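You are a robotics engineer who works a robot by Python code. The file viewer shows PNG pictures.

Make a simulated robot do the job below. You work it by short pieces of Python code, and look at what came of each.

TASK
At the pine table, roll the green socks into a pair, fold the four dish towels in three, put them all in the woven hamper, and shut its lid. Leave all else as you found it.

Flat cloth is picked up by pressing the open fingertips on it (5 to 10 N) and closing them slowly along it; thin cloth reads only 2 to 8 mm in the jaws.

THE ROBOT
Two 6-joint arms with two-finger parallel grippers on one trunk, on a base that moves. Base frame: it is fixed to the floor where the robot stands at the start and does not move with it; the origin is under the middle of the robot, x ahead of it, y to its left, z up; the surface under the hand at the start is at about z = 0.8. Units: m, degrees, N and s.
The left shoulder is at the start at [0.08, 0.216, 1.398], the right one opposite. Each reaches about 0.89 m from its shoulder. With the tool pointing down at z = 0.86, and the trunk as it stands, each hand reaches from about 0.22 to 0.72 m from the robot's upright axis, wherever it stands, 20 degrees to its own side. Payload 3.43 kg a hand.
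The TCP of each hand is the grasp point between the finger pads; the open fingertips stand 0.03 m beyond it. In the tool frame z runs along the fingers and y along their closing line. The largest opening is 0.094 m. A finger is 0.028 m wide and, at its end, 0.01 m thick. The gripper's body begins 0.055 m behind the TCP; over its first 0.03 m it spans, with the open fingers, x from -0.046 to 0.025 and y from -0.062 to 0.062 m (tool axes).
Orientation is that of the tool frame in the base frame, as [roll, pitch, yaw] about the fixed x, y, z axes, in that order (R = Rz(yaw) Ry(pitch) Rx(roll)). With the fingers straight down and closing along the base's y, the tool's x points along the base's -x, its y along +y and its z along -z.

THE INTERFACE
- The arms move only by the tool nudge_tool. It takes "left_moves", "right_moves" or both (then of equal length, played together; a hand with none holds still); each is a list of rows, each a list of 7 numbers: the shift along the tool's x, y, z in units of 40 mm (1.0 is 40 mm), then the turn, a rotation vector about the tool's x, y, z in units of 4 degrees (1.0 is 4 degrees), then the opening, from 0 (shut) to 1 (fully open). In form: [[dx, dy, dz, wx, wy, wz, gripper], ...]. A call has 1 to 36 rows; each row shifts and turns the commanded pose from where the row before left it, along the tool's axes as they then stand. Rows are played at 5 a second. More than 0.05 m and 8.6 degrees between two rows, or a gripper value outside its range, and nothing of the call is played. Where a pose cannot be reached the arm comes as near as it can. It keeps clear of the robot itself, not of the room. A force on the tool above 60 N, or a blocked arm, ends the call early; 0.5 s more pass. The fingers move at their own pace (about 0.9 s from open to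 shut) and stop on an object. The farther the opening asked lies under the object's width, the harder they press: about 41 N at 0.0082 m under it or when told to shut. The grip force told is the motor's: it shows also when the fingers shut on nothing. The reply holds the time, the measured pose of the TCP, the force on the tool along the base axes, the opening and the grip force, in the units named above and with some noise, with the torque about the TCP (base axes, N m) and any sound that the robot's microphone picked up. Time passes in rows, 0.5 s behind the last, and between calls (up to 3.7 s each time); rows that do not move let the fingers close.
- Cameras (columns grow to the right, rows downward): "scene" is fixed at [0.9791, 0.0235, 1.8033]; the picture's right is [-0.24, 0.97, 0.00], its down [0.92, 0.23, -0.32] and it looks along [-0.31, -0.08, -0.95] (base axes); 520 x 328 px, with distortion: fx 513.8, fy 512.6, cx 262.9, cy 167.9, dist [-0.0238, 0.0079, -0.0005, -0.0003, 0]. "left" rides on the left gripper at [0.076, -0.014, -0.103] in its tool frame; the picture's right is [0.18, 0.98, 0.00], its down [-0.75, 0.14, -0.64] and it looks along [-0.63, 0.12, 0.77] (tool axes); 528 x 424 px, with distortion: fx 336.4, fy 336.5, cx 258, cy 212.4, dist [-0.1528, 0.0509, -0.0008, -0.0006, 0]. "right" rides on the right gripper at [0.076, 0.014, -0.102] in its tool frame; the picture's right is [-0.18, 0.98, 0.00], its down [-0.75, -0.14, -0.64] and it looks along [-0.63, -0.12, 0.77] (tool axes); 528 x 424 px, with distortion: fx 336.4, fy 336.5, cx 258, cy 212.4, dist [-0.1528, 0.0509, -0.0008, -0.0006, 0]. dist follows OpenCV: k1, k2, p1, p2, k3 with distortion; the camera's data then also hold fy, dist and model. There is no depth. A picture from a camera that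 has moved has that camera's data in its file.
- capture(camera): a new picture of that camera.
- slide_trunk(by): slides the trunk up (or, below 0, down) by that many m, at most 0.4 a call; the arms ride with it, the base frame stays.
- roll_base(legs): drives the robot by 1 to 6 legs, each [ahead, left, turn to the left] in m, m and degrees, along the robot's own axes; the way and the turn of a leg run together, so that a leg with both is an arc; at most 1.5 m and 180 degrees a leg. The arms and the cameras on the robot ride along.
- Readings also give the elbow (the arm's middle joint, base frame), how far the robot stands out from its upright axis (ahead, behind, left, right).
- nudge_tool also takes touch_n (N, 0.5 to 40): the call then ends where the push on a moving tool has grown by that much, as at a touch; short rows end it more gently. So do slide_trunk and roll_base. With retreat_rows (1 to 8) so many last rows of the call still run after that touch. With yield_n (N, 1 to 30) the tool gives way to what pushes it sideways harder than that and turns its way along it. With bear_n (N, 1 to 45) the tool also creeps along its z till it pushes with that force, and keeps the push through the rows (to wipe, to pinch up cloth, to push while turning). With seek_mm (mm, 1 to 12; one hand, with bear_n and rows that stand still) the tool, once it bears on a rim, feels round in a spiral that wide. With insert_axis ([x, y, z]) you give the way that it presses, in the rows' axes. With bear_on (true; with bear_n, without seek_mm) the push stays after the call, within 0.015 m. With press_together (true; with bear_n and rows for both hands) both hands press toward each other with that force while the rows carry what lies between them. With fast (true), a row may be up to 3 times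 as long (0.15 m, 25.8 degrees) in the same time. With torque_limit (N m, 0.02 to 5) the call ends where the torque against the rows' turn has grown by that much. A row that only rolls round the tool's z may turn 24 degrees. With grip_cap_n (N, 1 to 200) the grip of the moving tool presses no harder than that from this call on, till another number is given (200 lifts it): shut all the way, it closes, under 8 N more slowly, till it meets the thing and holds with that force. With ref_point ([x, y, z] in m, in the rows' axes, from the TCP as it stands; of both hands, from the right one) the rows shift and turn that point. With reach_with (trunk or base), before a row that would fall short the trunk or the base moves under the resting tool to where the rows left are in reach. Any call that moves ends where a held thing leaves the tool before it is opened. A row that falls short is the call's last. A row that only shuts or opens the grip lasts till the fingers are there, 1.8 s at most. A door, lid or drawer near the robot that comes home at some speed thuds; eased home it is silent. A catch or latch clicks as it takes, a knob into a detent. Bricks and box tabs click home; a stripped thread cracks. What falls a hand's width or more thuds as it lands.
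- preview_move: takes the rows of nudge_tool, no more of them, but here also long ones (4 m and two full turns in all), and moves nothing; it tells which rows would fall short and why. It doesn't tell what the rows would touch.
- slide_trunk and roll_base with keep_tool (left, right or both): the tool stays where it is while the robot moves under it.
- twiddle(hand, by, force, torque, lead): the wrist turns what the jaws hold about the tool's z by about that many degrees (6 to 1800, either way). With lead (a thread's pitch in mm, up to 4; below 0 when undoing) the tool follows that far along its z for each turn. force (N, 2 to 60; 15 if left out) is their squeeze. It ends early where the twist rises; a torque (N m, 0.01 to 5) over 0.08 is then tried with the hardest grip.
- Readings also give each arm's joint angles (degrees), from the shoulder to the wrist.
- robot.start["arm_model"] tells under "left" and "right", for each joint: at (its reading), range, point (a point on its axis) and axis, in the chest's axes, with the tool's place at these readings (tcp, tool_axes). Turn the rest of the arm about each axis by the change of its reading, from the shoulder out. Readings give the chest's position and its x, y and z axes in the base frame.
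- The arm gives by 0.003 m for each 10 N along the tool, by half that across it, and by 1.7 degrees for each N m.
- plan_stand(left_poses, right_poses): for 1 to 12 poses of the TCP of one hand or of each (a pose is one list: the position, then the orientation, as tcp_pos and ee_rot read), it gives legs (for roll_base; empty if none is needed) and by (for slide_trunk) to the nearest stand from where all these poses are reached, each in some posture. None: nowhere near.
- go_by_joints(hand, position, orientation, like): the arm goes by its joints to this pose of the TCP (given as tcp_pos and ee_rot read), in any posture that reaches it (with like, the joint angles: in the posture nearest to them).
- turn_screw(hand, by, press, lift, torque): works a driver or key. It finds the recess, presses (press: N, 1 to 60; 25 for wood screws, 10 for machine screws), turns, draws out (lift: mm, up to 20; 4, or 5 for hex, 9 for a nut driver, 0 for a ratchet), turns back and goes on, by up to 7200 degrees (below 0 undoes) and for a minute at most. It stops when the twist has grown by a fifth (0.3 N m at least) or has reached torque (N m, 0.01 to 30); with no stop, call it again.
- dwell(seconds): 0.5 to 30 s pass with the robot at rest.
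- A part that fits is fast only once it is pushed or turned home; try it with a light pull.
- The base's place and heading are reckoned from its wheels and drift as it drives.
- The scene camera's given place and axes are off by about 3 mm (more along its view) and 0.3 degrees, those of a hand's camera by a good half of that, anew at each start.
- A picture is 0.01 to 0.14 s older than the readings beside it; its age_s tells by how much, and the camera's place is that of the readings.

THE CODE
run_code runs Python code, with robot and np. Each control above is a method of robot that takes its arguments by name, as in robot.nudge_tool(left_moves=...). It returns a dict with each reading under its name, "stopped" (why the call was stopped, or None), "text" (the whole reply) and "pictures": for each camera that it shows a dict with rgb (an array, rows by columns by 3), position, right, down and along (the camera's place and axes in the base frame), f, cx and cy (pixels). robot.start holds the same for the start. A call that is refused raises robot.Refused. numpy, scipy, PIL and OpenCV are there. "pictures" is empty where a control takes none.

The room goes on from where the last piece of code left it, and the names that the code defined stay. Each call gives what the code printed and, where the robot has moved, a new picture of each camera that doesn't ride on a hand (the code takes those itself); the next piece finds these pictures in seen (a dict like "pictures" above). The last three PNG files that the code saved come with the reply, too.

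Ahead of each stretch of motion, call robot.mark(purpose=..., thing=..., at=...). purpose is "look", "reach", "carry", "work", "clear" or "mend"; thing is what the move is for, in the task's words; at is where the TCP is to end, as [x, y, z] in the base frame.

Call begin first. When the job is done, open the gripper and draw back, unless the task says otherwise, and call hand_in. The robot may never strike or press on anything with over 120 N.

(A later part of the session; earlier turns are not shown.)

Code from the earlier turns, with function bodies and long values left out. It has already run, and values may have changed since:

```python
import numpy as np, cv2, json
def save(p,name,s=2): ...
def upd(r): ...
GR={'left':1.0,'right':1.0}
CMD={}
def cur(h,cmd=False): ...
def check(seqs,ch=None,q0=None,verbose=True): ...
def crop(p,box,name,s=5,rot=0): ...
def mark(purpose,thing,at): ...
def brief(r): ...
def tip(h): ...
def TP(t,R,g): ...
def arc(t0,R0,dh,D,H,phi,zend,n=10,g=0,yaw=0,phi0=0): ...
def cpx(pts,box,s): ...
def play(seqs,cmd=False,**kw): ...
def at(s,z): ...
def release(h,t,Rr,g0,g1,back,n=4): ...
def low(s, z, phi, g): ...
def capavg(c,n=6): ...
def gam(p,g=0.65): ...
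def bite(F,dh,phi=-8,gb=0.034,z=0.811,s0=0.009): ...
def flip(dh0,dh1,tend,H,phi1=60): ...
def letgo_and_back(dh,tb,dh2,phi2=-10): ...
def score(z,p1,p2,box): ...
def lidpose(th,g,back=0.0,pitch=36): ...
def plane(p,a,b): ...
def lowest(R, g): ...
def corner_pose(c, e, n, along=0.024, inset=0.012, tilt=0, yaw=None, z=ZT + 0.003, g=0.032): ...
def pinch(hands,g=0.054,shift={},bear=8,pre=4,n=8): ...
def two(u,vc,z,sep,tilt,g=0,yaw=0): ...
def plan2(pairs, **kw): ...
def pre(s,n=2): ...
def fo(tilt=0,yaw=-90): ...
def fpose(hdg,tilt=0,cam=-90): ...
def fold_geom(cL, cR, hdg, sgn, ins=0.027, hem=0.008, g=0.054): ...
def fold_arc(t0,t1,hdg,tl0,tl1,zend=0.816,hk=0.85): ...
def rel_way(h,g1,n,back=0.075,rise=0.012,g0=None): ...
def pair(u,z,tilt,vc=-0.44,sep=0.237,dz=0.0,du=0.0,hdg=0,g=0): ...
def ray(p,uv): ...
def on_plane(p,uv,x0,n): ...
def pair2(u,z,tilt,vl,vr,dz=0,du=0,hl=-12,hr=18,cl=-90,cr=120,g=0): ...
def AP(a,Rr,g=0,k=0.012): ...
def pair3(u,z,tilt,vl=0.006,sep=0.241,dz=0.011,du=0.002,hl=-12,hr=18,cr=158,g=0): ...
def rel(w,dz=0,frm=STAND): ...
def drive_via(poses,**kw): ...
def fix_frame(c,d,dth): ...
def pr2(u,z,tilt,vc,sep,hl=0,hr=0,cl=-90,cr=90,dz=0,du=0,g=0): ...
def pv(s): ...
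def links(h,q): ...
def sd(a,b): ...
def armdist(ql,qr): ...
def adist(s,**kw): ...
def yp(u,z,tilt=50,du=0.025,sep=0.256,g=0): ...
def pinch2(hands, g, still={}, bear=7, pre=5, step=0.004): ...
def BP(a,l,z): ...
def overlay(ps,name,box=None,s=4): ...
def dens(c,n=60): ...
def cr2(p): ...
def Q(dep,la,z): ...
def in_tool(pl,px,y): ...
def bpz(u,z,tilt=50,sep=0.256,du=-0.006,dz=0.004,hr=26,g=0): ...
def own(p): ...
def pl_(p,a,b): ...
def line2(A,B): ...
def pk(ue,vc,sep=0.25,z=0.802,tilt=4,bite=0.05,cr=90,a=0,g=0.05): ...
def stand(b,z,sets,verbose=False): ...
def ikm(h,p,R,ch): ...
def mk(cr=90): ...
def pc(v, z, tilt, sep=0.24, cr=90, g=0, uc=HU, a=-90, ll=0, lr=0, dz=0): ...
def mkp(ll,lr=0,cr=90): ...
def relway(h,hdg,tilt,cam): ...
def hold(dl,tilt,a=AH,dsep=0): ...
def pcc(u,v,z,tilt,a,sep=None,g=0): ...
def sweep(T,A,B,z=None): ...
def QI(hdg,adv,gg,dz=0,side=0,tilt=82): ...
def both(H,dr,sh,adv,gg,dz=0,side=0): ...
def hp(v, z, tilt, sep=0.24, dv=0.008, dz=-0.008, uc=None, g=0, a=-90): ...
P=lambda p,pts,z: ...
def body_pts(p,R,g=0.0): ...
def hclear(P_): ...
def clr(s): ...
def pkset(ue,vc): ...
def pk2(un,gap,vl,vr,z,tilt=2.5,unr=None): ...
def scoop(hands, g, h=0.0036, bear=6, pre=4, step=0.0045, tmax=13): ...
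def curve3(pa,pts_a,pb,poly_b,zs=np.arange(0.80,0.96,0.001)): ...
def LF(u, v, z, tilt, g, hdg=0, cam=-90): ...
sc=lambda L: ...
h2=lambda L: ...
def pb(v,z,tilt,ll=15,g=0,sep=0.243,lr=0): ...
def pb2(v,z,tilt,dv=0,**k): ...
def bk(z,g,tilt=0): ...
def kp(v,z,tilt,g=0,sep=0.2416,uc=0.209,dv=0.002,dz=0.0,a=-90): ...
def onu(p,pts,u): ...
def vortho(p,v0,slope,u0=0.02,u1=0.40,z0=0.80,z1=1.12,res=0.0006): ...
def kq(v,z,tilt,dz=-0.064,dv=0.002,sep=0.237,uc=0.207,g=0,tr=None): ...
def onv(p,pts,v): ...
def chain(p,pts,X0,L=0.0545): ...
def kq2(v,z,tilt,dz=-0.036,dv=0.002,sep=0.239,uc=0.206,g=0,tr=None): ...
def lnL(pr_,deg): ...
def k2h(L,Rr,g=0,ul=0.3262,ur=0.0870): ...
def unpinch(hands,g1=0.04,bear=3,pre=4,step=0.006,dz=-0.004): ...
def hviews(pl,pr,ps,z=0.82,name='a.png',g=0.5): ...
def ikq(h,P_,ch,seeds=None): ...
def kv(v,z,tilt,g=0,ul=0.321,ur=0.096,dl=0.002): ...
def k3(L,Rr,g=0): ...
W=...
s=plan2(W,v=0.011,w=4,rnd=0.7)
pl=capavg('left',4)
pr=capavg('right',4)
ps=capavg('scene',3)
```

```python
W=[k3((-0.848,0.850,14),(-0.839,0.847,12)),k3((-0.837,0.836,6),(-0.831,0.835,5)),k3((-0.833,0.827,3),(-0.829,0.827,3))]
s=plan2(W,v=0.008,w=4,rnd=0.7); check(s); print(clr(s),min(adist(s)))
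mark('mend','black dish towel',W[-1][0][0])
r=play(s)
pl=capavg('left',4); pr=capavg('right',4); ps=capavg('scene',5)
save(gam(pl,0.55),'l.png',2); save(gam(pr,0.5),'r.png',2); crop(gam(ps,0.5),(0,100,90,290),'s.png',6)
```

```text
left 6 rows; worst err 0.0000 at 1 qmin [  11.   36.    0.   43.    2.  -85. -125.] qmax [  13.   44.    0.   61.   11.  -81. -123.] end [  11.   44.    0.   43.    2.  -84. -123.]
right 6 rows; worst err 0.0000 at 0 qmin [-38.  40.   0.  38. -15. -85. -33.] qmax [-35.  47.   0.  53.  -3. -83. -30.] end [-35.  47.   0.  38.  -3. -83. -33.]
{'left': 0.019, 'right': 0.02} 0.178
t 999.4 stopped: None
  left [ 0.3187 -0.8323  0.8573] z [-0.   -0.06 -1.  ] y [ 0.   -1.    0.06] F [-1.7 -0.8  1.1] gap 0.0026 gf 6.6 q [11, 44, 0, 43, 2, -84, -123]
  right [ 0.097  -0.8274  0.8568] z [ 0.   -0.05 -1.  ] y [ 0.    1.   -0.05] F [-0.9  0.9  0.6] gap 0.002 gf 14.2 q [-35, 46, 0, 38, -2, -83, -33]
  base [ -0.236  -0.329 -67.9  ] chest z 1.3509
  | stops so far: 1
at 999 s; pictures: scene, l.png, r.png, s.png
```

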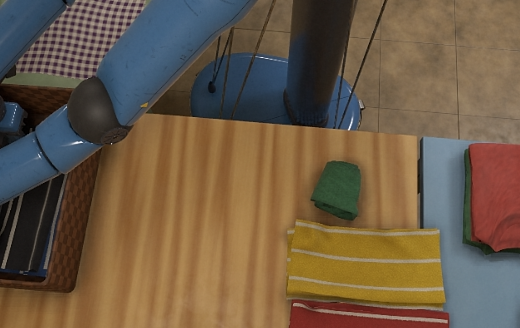

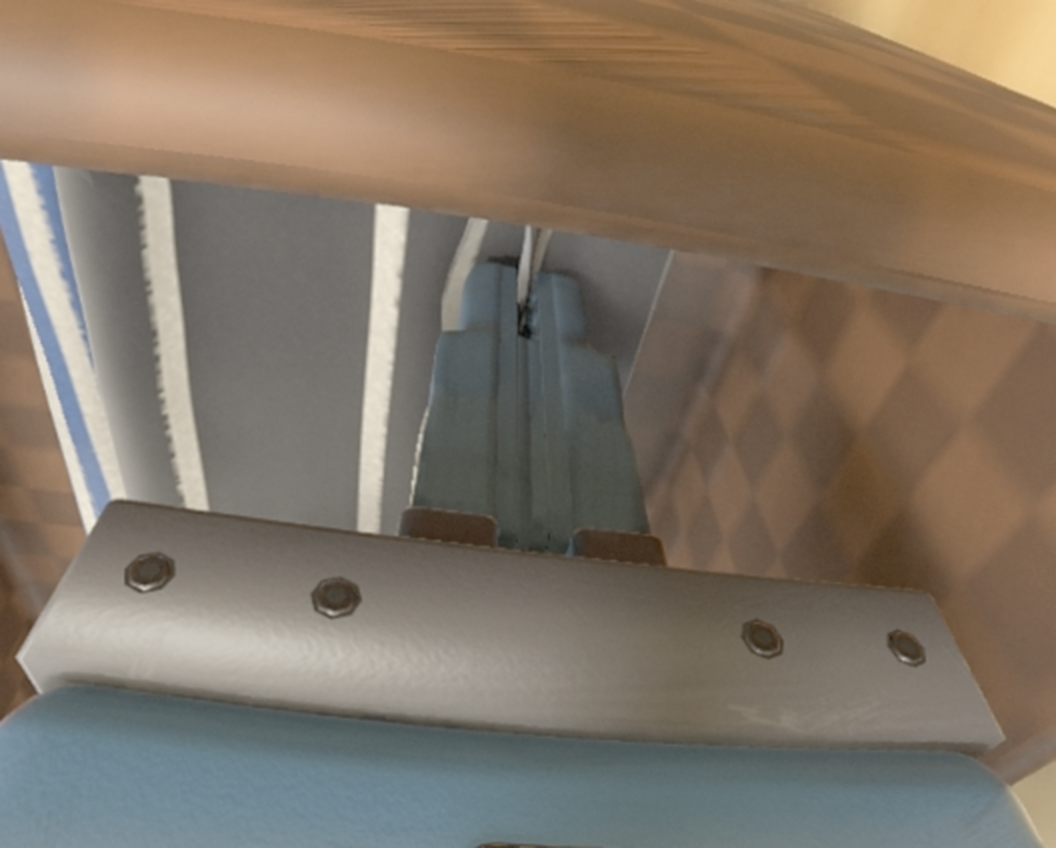

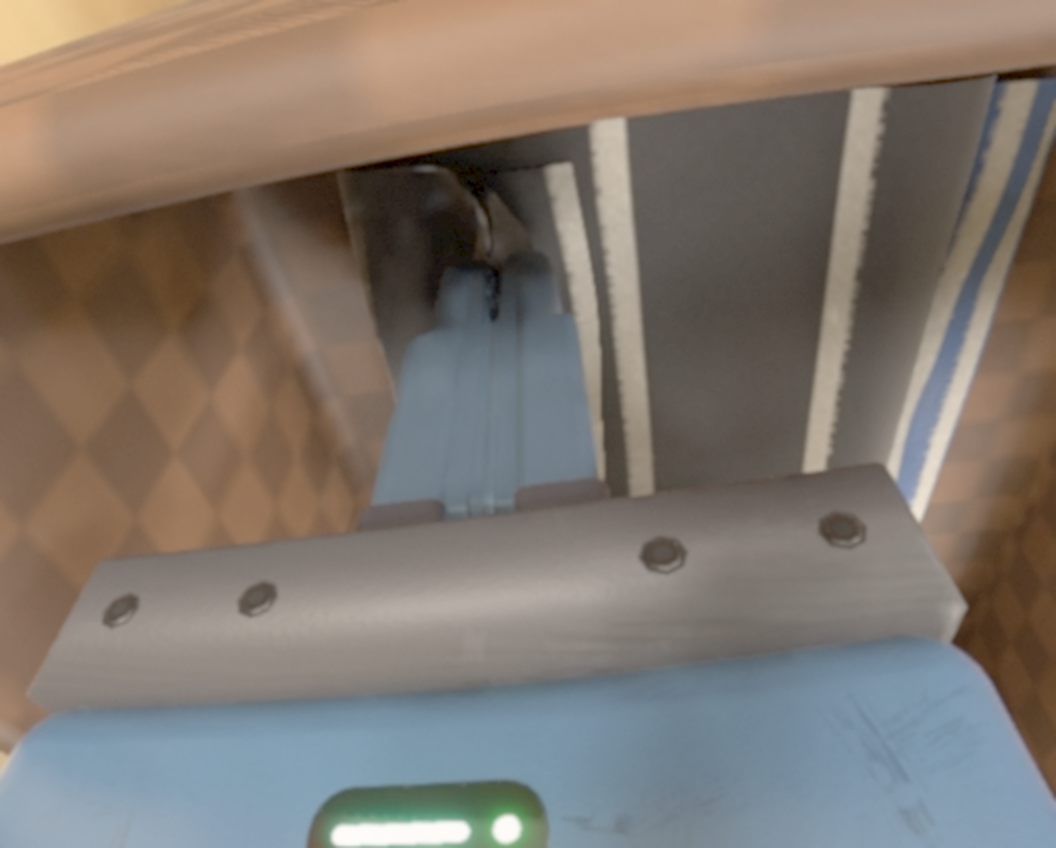

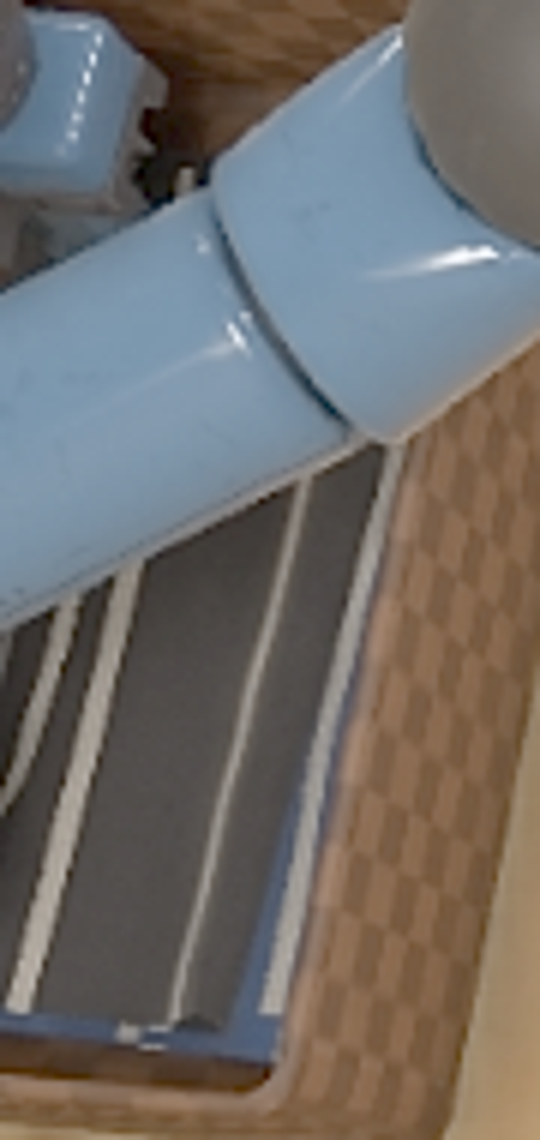

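```python
W=[k3((-0.848,0.835,10),(-0.846,0.835,10),g=0),k3((-0.852,0.840,12),(-0.850,0.840,12),g=0.014/0.094),k3((-0.853,0.875,12),(-0.851,0.875,12),g=0.016/0.094),k3((-0.79,0.875,3),(-0.785,0.875,3),g=0.08/0.094)]
a=plan2(W[:1],v=0.01,w=4,rnd=0.5)
s={h:a[h]+[(W[0][i][0],W[0][i][1],0.014/0.094)]*3 for i,h in enumerate(('left','right'))}
def plan2from(st,pairs,**kw):
    global cur
    oc=cur
    cur=lambda h,cmd=False: st[0 if h=='left' else 1]
    try: return plan2(pairs,**kw)
    finally: cur=oc
c=plan2from((s['left'][-1],s['right'][-1]),W[1:],v=0.018,w=4,rnd=0.8)
s={h:s[h]+c[h] for h in s}
check(s); print(clr(s),min(adist(s)))
mark('mend','black dish towel',W[-1][0][0])
r=play(s)
pl=capavg('left',4); pr=capavg('right',4); ps=capavg('scene',5)
save(gam(pl,0.55),'l.png',2); save(gam(pr,0.5),'r.png',2); hviews(pl,pr,ps)
import os; os.utime('l.png'); os.utime('r.png'); os.utime('a.png')
```

```text
left 13 rows; worst err 0.0000 at 11 qmin [  11.   35.    0.   45.    2. -100. -125.] qmax [  13.   43.    0.   67.    7.  -82. -123.] end [  13.   35.    0.   67.    2. -100. -125.]
right 13 rows; worst err 0.0000 at 7 qmin [-38.  39.   0.  40. -10. -98. -33.] qmax [-35.  46.   0.  60.  -3. -82. -30.] end [-38.  39.   0.  60.  -3. -98. -30.]
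{'left': 0.015, 'right': 0.017} 0.178
t 1002.9 stopped: None
  left [ 0.3189 -0.7881  0.904 ] z [-0.   -0.05 -1.  ] y [-0.   -1.    0.05] F [-1.1 -3.1  1.2] gap 0.0795 gf 0.1 q [14, 35, 0, 67, 2, -100, -125]
  right [ 0.0967 -0.783   0.9048] z [-0.   -0.05 -1.  ] y [-0.    1.   -0.05] F [-1.  -1.2 -1. ] gap 0.08 gf 0.1 q [-38, 39, 0, 60, -3, -98, -30]
  base [ -0.236  -0.329 -67.9  ] chest z 1.3509
  | stops so far: 1
at 1003 s; pictures: scene, a.png, l.png, r.png
```

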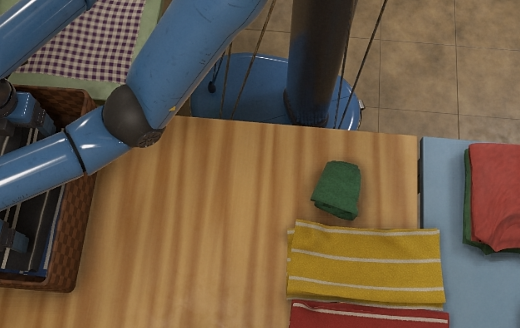

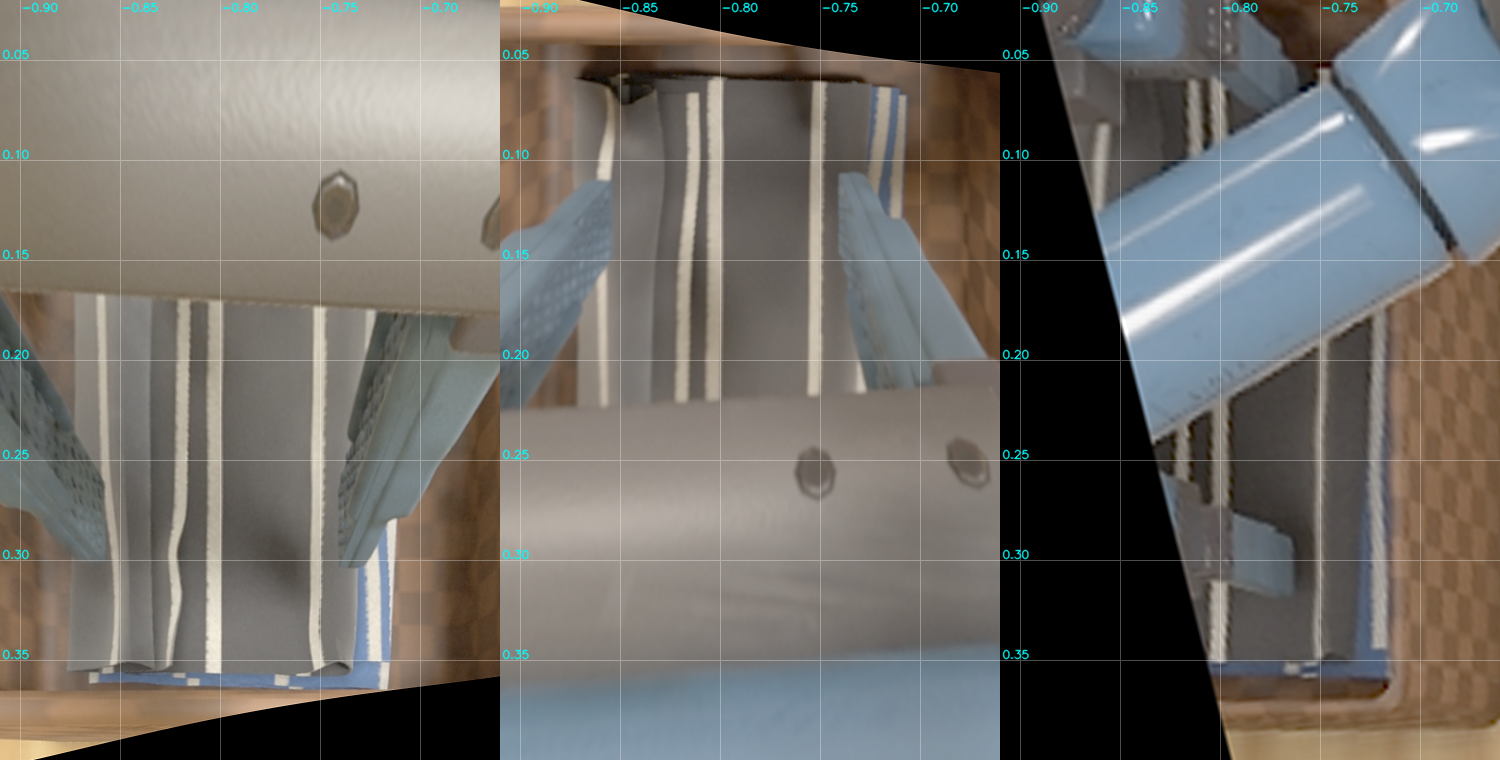

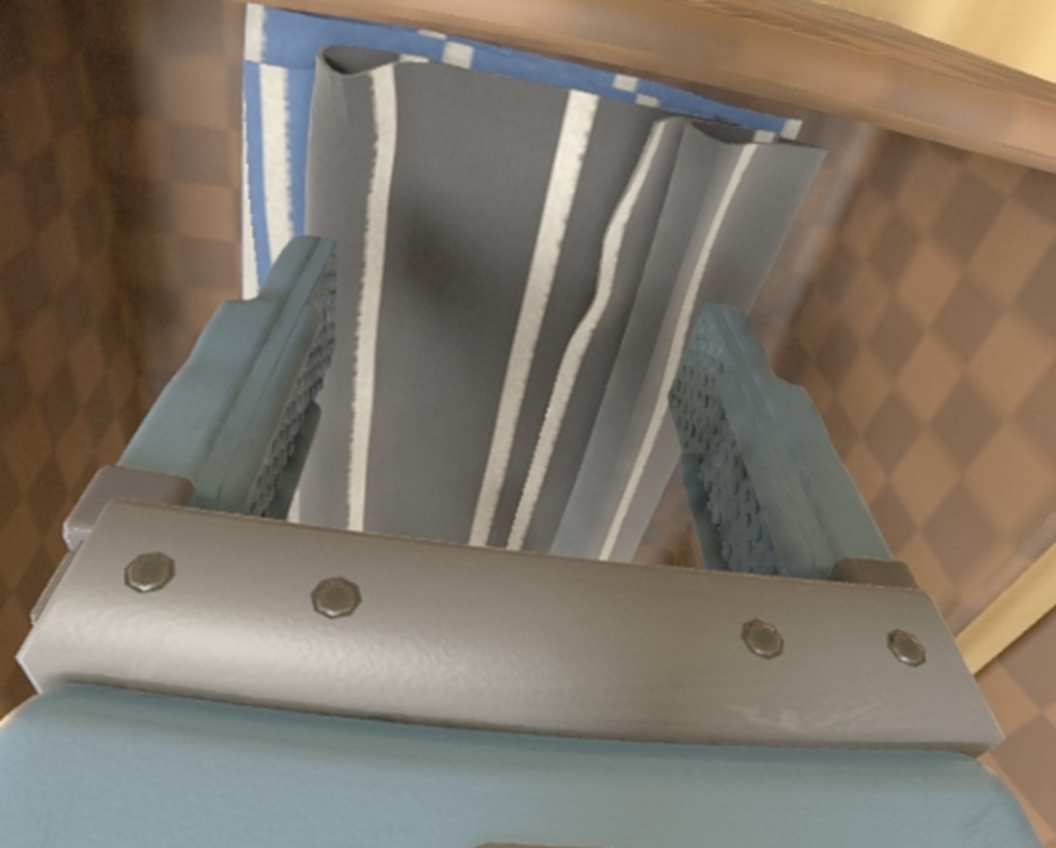

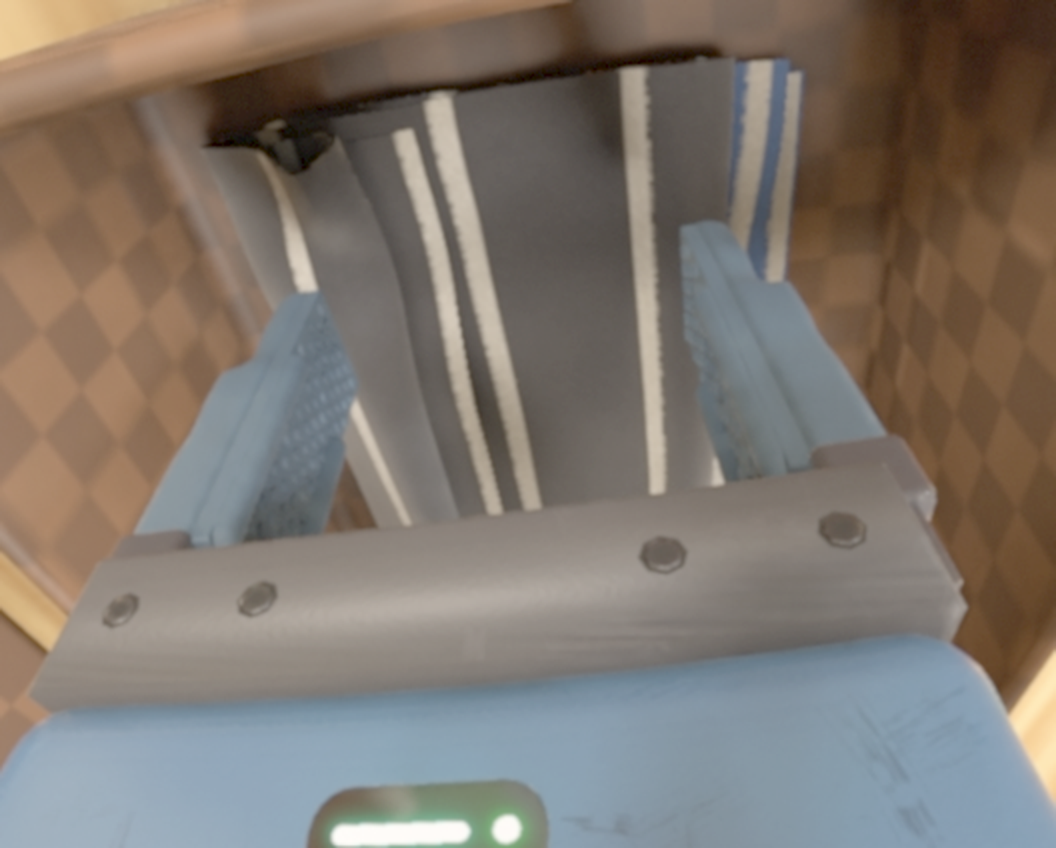

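```python
g0=0.075
W=[k3((-0.781,0.84,0),(-0.774,0.84,0),g=g0/0.094),k3((-0.783,0.8205,0),(-0.7762,0.8205,0),g=g0/0.094)]
s=plan2(W,v=0.016,w=4,rnd=0.7); check(s); print(clr(s),min(adist(s)))
mark('mend','black dish towel',W[-1][0][0])
r=play(s)
def drag(hands,ga,gb,still,bear=6,pre=5,step=0.005,post=2):
    n=max(1,int(round(abs(ga-gb)/step))); gs=np.linspace(ga,gb,n+1); mv={}
    for h in hands:
        k=still.get(h,0); rows=[[0,0,0,0,0,0,ga/0.094]]*pre
        for a,b_ in zip(gs[:-1],gs[1:]): rows.append([0,float(k*(a-b_)/2/0.04),0,0,0,0,float(b_/0.094)])
        rows+=[[0,0,0,0,0,0,gb/0.094]]*post; mv[h+'_moves']=rows
    r=upd(robot.nudge_tool(**mv,bear_n=bear))
    for h in hands: GR[h]=gb/0.094; CMD.pop(h,None)
    brief(r); return r
pl=capavg('left',3); pr=capavg('right',3)
save(gam(pl,0.55),'l.png',2); save(gam(pr,0.5),'r.png',2)
```

```text
left 5 rows; worst err 0.0000 at 3 qmin [  13.   35.    0.   56.   -0.  -99. -125.] qmax [  13.   36.    0.   66.    1.  -92. -125.] end [  13.   36.    0.   56.   -0.  -92. -125.]
right 5 rows; worst err 0.0000 at 1 qmin [-38.  39.   0.  48.  -2. -97. -30.] qmax [-38.  40.   0.  59.   0. -89. -30.] end [-38.  40.   0.  48.   0. -89. -30.]
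{'left': 0.026, 'right': 0.016} 0.177
t 1004.7 stopped: None
  left [ 0.3196 -0.7834  0.8509] z [ 0.  0. -1.] y [-0. -1. -0.] F [-0.7 -2.6  2.4] gap 0.0745 gf 0.0 q [13, 36, 0, 56, 0, -92, -125]
  right [ 0.0971 -0.7767  0.8509] z [ 0. -0. -1.] y [-0.  1. -0.] F [-2.4 -0.3 -1.3] gap 0.0771 gf 0.0 q [-38, 40, 0, 49, 0, -89, -30]
  base [ -0.236  -0.329 -67.9  ] chest z 1.3509
  | stops so far: 1
at 1005 s; pictures: scene, l.png, r.png
```

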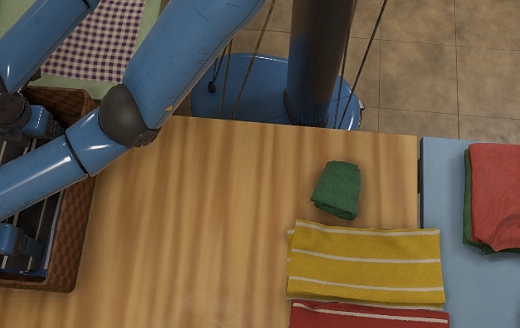

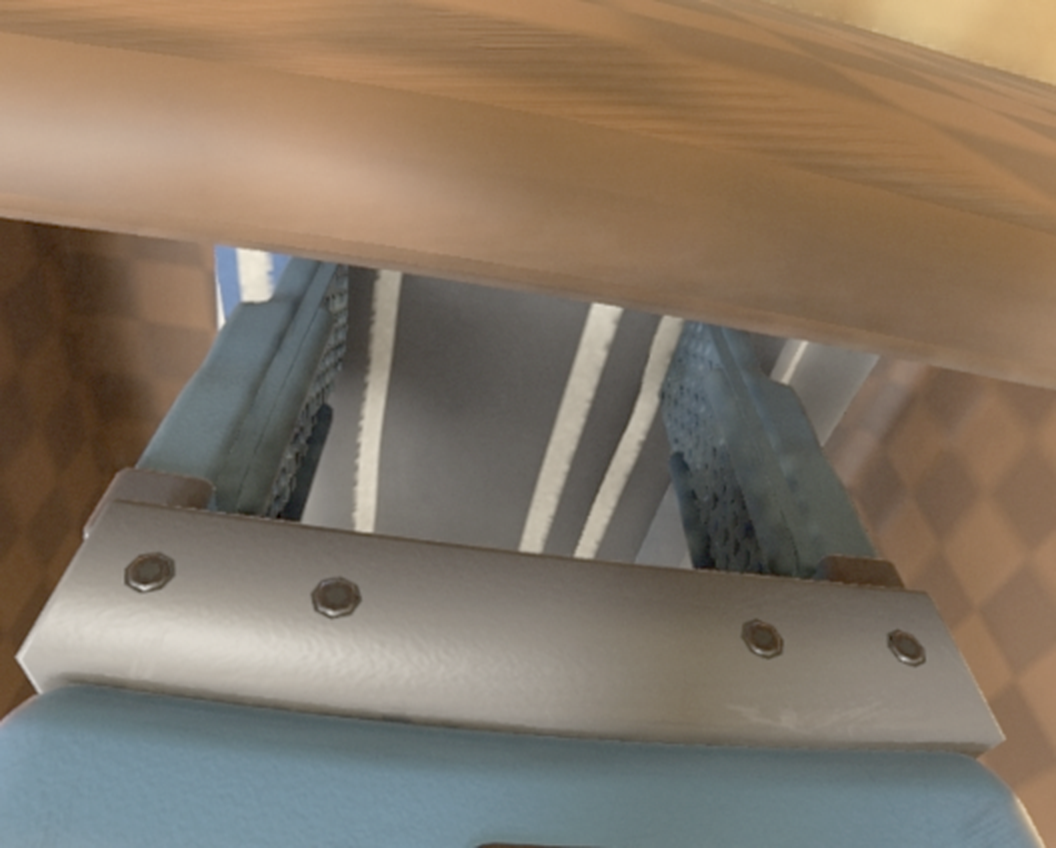

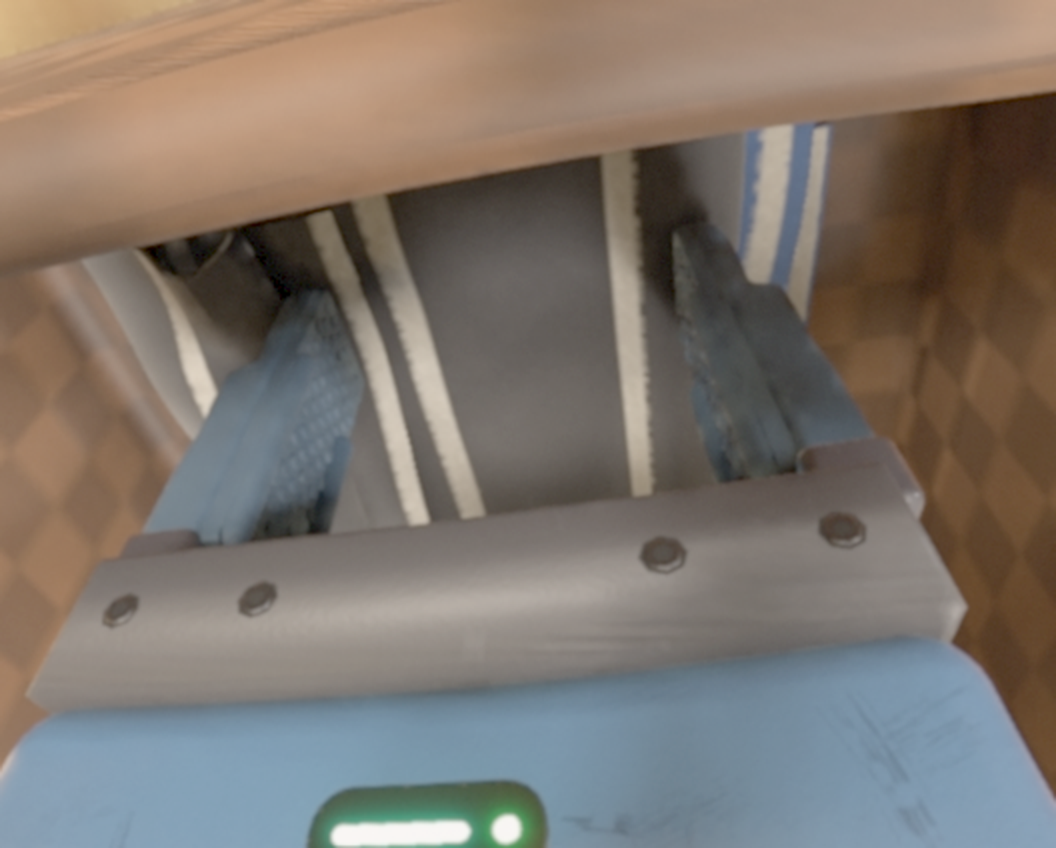

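```python
r=drag(['left','right'],0.075,0.047,{'left':-1,'right':1},bear=6,pre=6,step=0.004)
pl=capavg('left',3); pr=capavg('right',3); ps=capavg('scene',4)
save(gam(pl,0.55),'l.png',2); save(gam(pr,0.5),'r.png',2); crop(gam(ps,0.5),(0,100,90,290),'s.png',6)
```

```text
t 1007.9 stopped: None
  left [ 0.319  -0.7706  0.8436] z [ 0.01 -0.   -1.  ] y [ 0. -1.  0.] F [-1.4 -4.2  6.8] gap 0.0467 gf 0.9 q [14, 34, 0, 59, 0, -92, -126]
  right [ 0.0971 -0.7637  0.8433] z [ 0.01  0.   -1.  ] y [-0.01  1.    0.  ] F [ 1.7 -2.6  5.5] gap 0.0464 gf 0.7 q [-39, 39, 0, 50, 0, -88, -29]
  base [ -0.236  -0.329 -67.9  ] chest z 1.351
  | stops so far: 1
at 1008 s; pictures: scene, l.png, r.png, s.png
```

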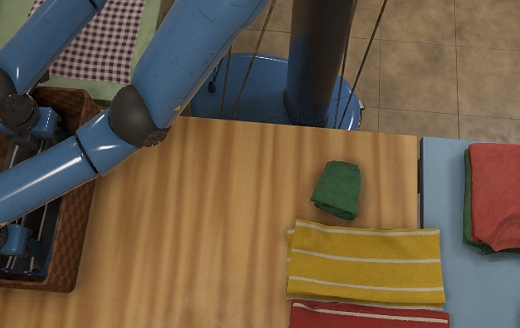

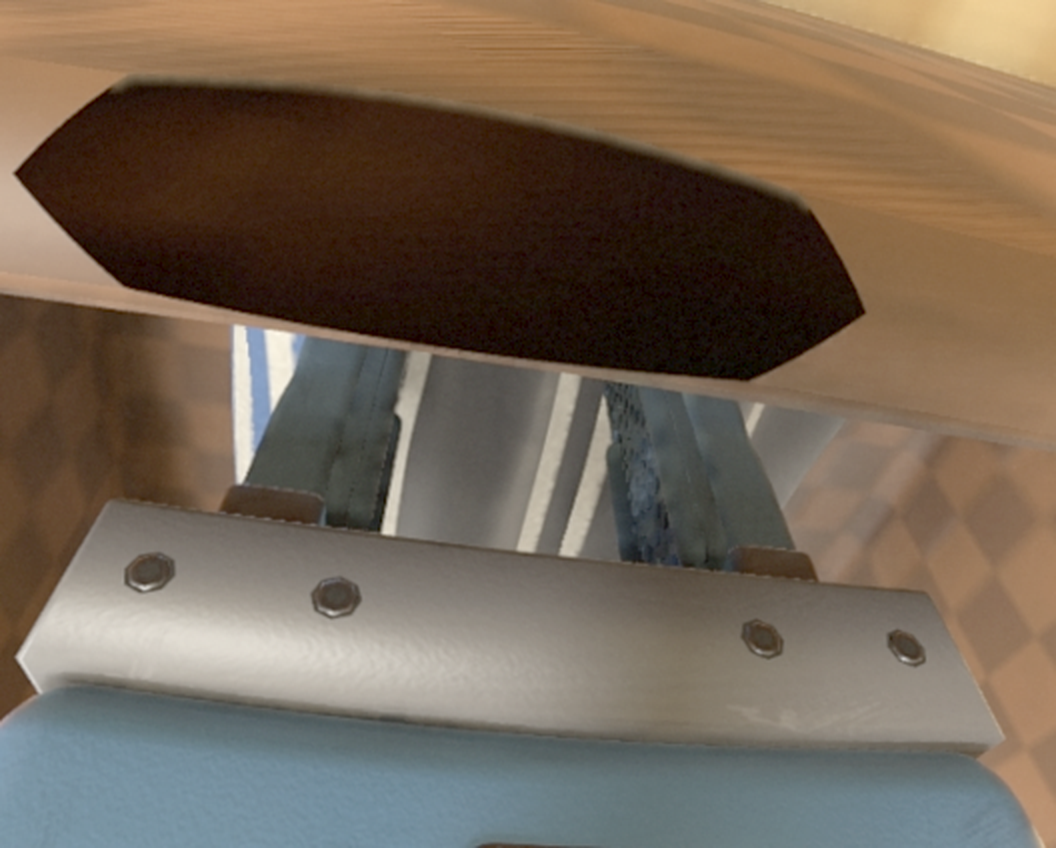

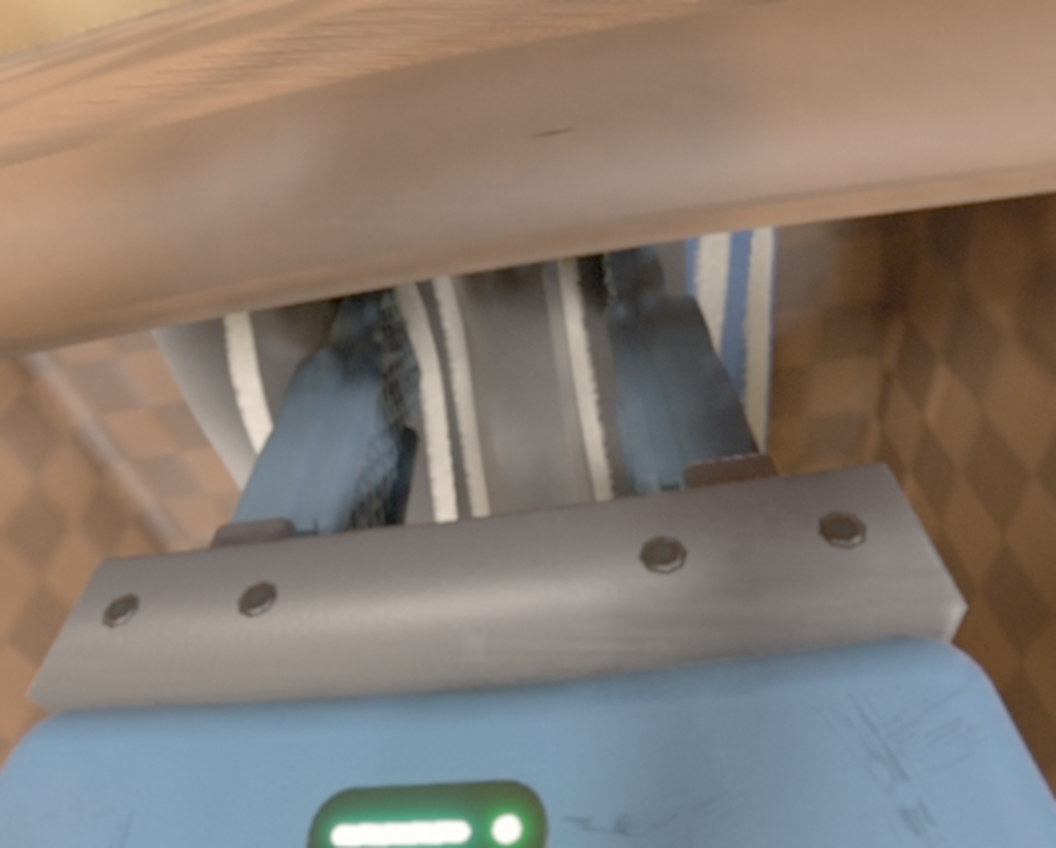

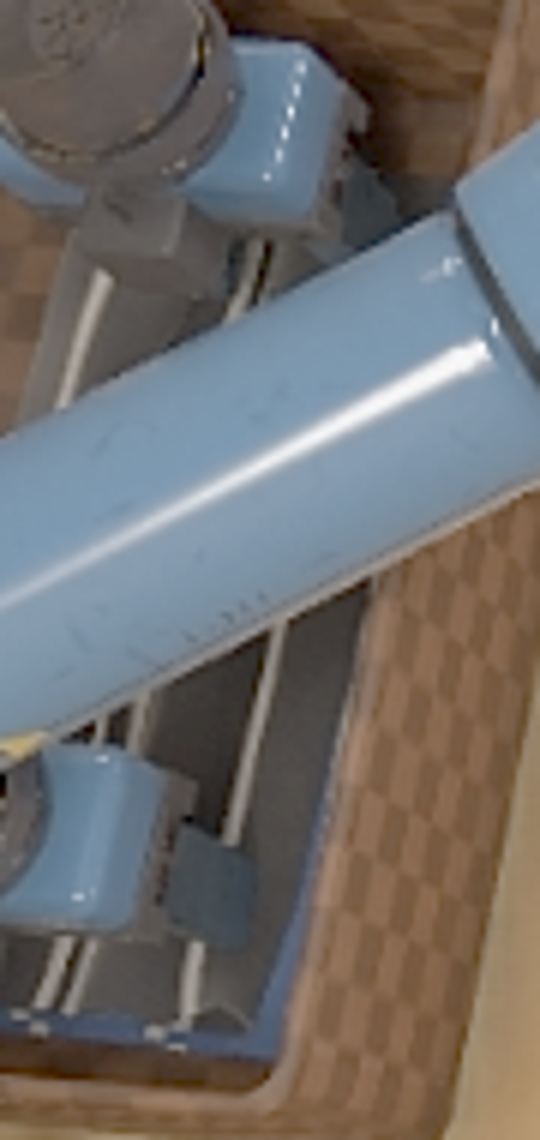

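```python
print(P(pr,[(155,332),(240,485),(405,285),(445,280),(568,262)],0.818))
r=drag(['left','right'],0.047,0.076,{'left':-1,'right':1},bear=5,pre=1,step=0.005)
print(tip('left'),tip('right'))
W=[k3((-0.784,0.8200,0),(-0.777,0.8200,0),g=0.076/0.094),k3((-0.812,0.8205,0),(-0.808,0.8205,0),g=0.076/0.094)]
s=plan2(W,v=0.007,w=4,rnd=0.5)
c=plan2from((s['left'][-1],s['right'][-1]),[k3((-0.816,0.84,1),(-0.812,0.84,1),g=0.07/0.094),k3((-0.832,0.845,2),(-0.828,0.845,2),g=0.034/0.094)],v=0.008,rnd=0.5)
s={h:s[h]+c[h] for h in s}
check(s); print(clr(s),min(adist(s)))
r=play(s)
pl=capavg('left',3); pr=capavg('right',3); ps=capavg('scene',4)
save(gam(pl,0.55),'l.png',2); save(gam(pr,0.5),'r.png',2); crop(gam(ps,0.5),(0,100,90,290),'s.png',6)
```

```text
[array([ 0.084, -0.846,  0.818]), array([ 0.134, -0.848,  0.818]), array([ 0.084, -0.785,  0.818]), array([ 0.084, -0.777,  0.818]), array([ 0.085, -0.75 ,  0.818])]
t 1009.9 stopped: None
  left [ 0.3195 -0.7824  0.8432] z [ 0.01 -0.01 -1.  ] y [ 0.   -1.    0.01] F [-0.4  1.9  5.1] gap 0.076 gf 0.0 q [13, 36, 0, 55, 0, -90, -125]
  right [ 0.0974 -0.7758  0.8434] z [-0.  0. -1.] y [-0.  1.  0.] F [-0.4  2.9  4.3] gap 0.0757 gf 0.0 q [-38, 41, 0, 46, 0, -87, -30]
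  base [ -0.236  -0.329 -67.9  ] chest z 1.3509
  | stops so far: 1
[ 0.3198 -0.7826  0.8132] [ 0.0974 -0.7758  0.8134]
left 12 rows; worst err 0.0000 at 4 qmin [  11.   36.    0.   44.   -0.  -91. -125.] qmax [  13.   44.    0.   55.    1.  -87. -123.] end [  11.   44.    0.   45.    1.  -88. -123.]
right 12 rows; worst err 0.0000 at 4 qmin [-38.  41.   0.  38.  -2. -88. -34.] qmax [-34.  46.   0.  47.   0. -84. -30.] end [-34.  46.   0.  41.  -2. -87. -34.]
{'left': 0.018, 'right': 0.013} 0.178
t 1012.8 stopped: None
  left [ 0.319  -0.8327  0.8724] z [-0.01 -0.03 -1.  ] y [-0.   -1.    0.03] F [-1.8 -0.9 -0.8] gap 0.0345 gf 0.1 q [11, 45, 0, 44, 1, -88, -123]
  right [ 0.0965 -0.8279  0.8718] z [ 0.   -0.04 -1.  ] y [-0.    1.   -0.04] F [-0.5  2.1 -1.1] gap 0.0342 gf 0.1 q [-34, 46, 0, 42, -2, -87, -34]
  base [ -0.236  -0.329 -67.9  ] chest z 1.3509
  | stops so far: 1
at 1013 s; pictures: scene, l.png, r.png, s.png
```

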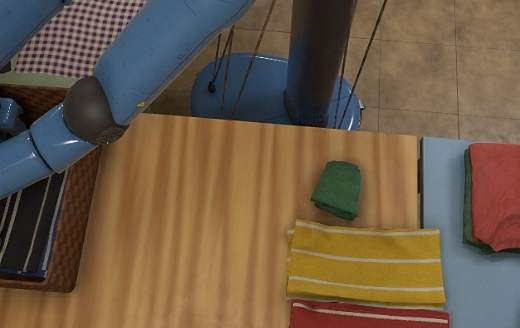

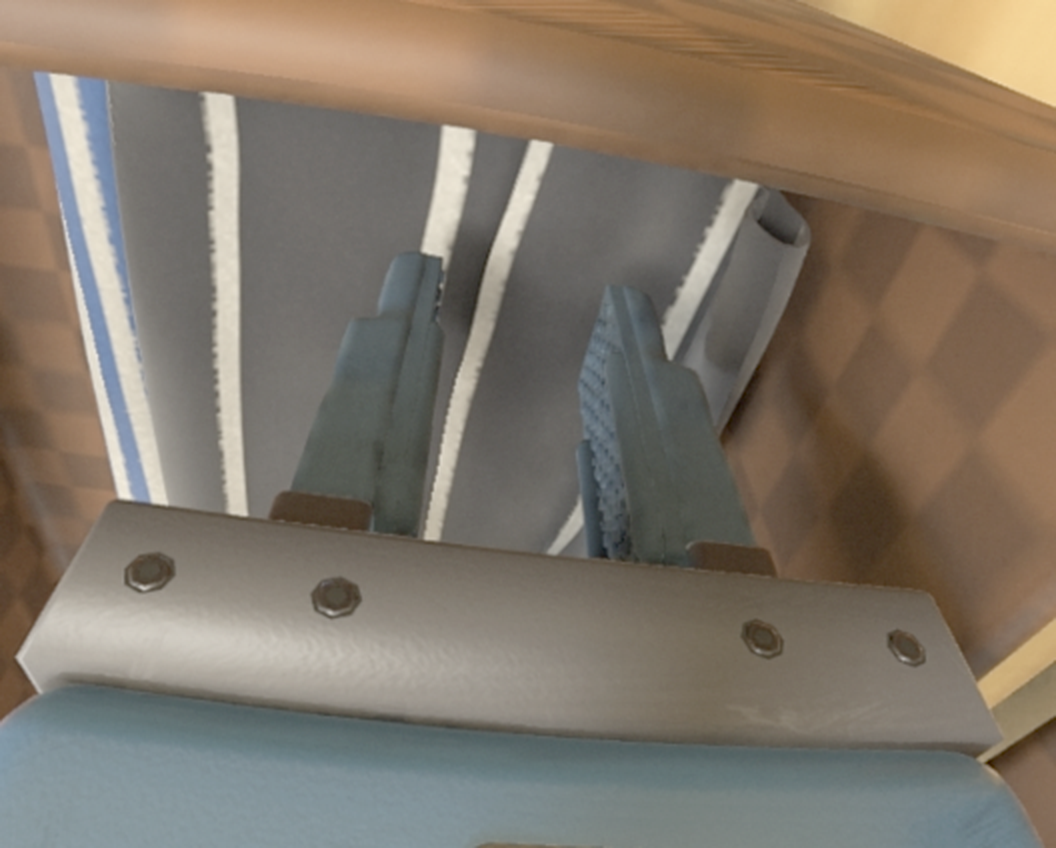

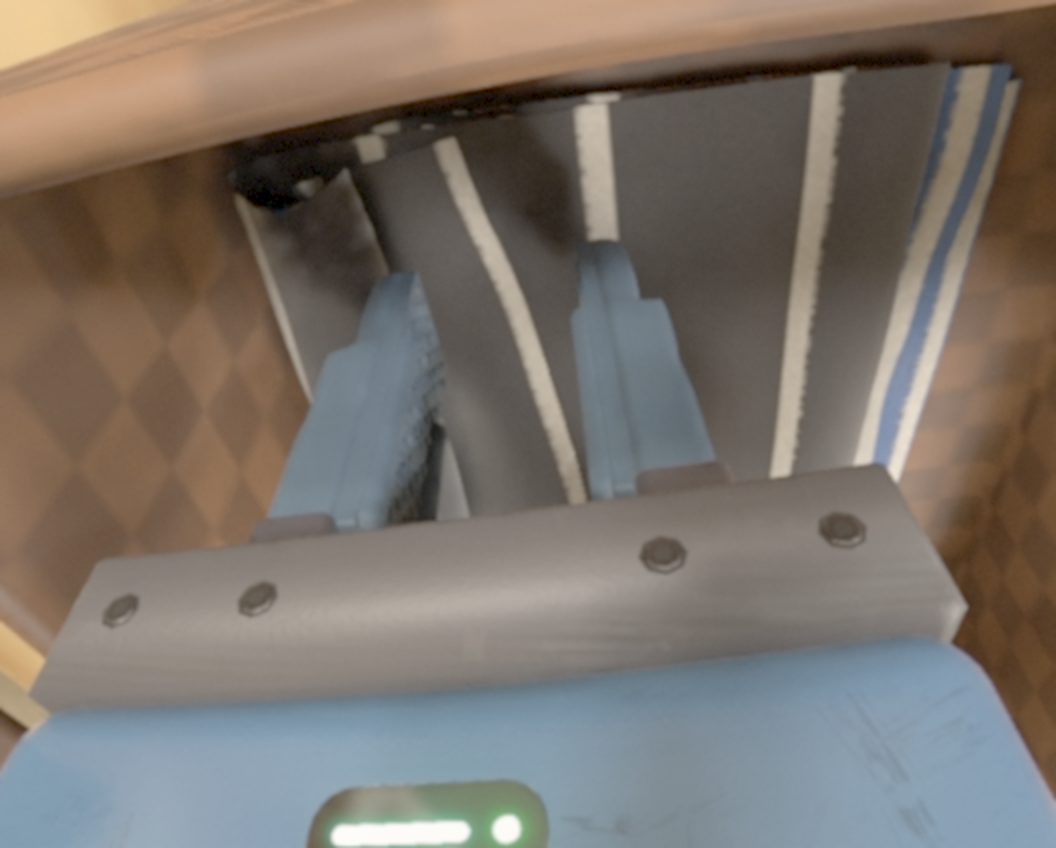

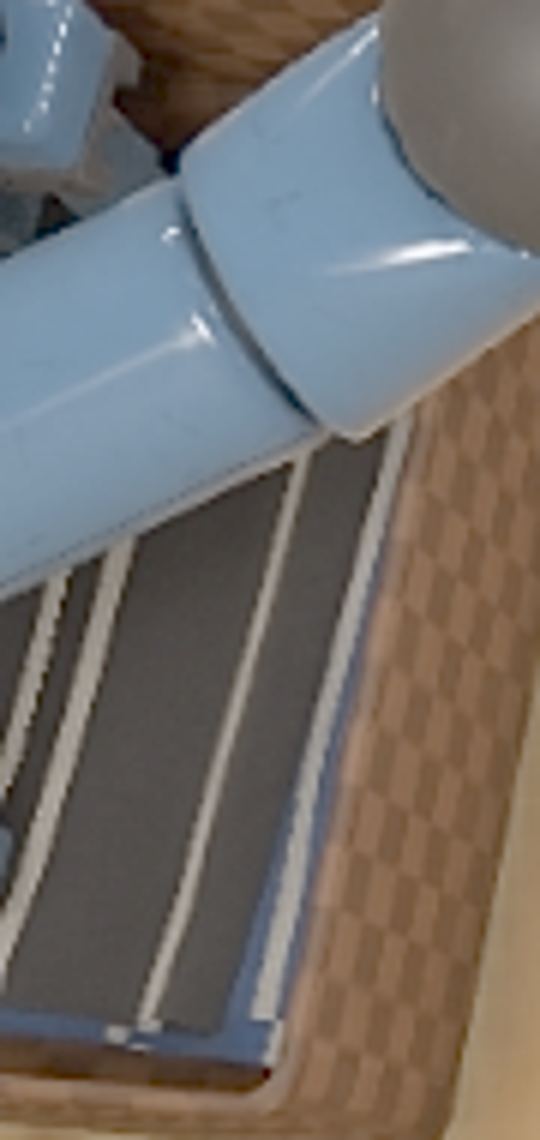

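```python
for z in (0.818,0.824):
    print(z,'L',P(pl,[(530,142),(503,215),(484,268),(470,340),(425,538),(724,190),(680,300),(457,130)],z))
    print(z,'R',P(pr,[(457,138),(500,240),(525,305),(585,500),(348,172),(385,265),(592,105)],z))
print(tip('left'),tip('right'))
hviews(pl,pr,ps,z=0.819)
```

```text
0.818 L [array([ 0.349, -0.832,  0.818]), array([ 0.331, -0.829,  0.818]), array([ 0.316, -0.826,  0.818]), array([ 0.293, -0.826,  0.818]), array([ 0.207, -0.821,  0.818]), array([ 0.347, -0.88 ,  0.818]), array([ 0.315, -0.88 ,  0.818]), array([ 0.349, -0.815,  0.818])]
0.818 R [array([ 0.063, -0.837,  0.818]), array([ 0.09 , -0.832,  0.818]), array([ 0.109, -0.83 ,  0.818]), array([ 0.186, -0.823,  0.818]), array([ 0.066, -0.865,  0.818]), array([ 0.091, -0.863,  0.818]), array([ 0.061, -0.806,  0.818])]
0.824 L [array([ 0.351, -0.831,  0.824]), array([ 0.333, -0.828,  0.824]), array([ 0.319, -0.826,  0.824]), array([ 0.297, -0.825,  0.824]), array([ 0.214, -0.821,  0.824]), array([ 0.349, -0.878,  0.824]), array([ 0.318, -0.877,  0.824]), array([ 0.351, -0.815,  0.824])]
0.824 R [array([ 0.061, -0.836,  0.824]), array([ 0.087, -0.832,  0.824]), array([ 0.105, -0.829,  0.824]), array([ 0.179, -0.822,  0.824]), array([ 0.064, -0.862,  0.824]), array([ 0.088, -0.861,  0.824]), array([ 0.059, -0.806,  0.824])]
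[ 0.3188 -0.8336  0.8424] [ 0.0966 -0.829   0.8418]
at 1013 s; pictures: t.png, a.png
```

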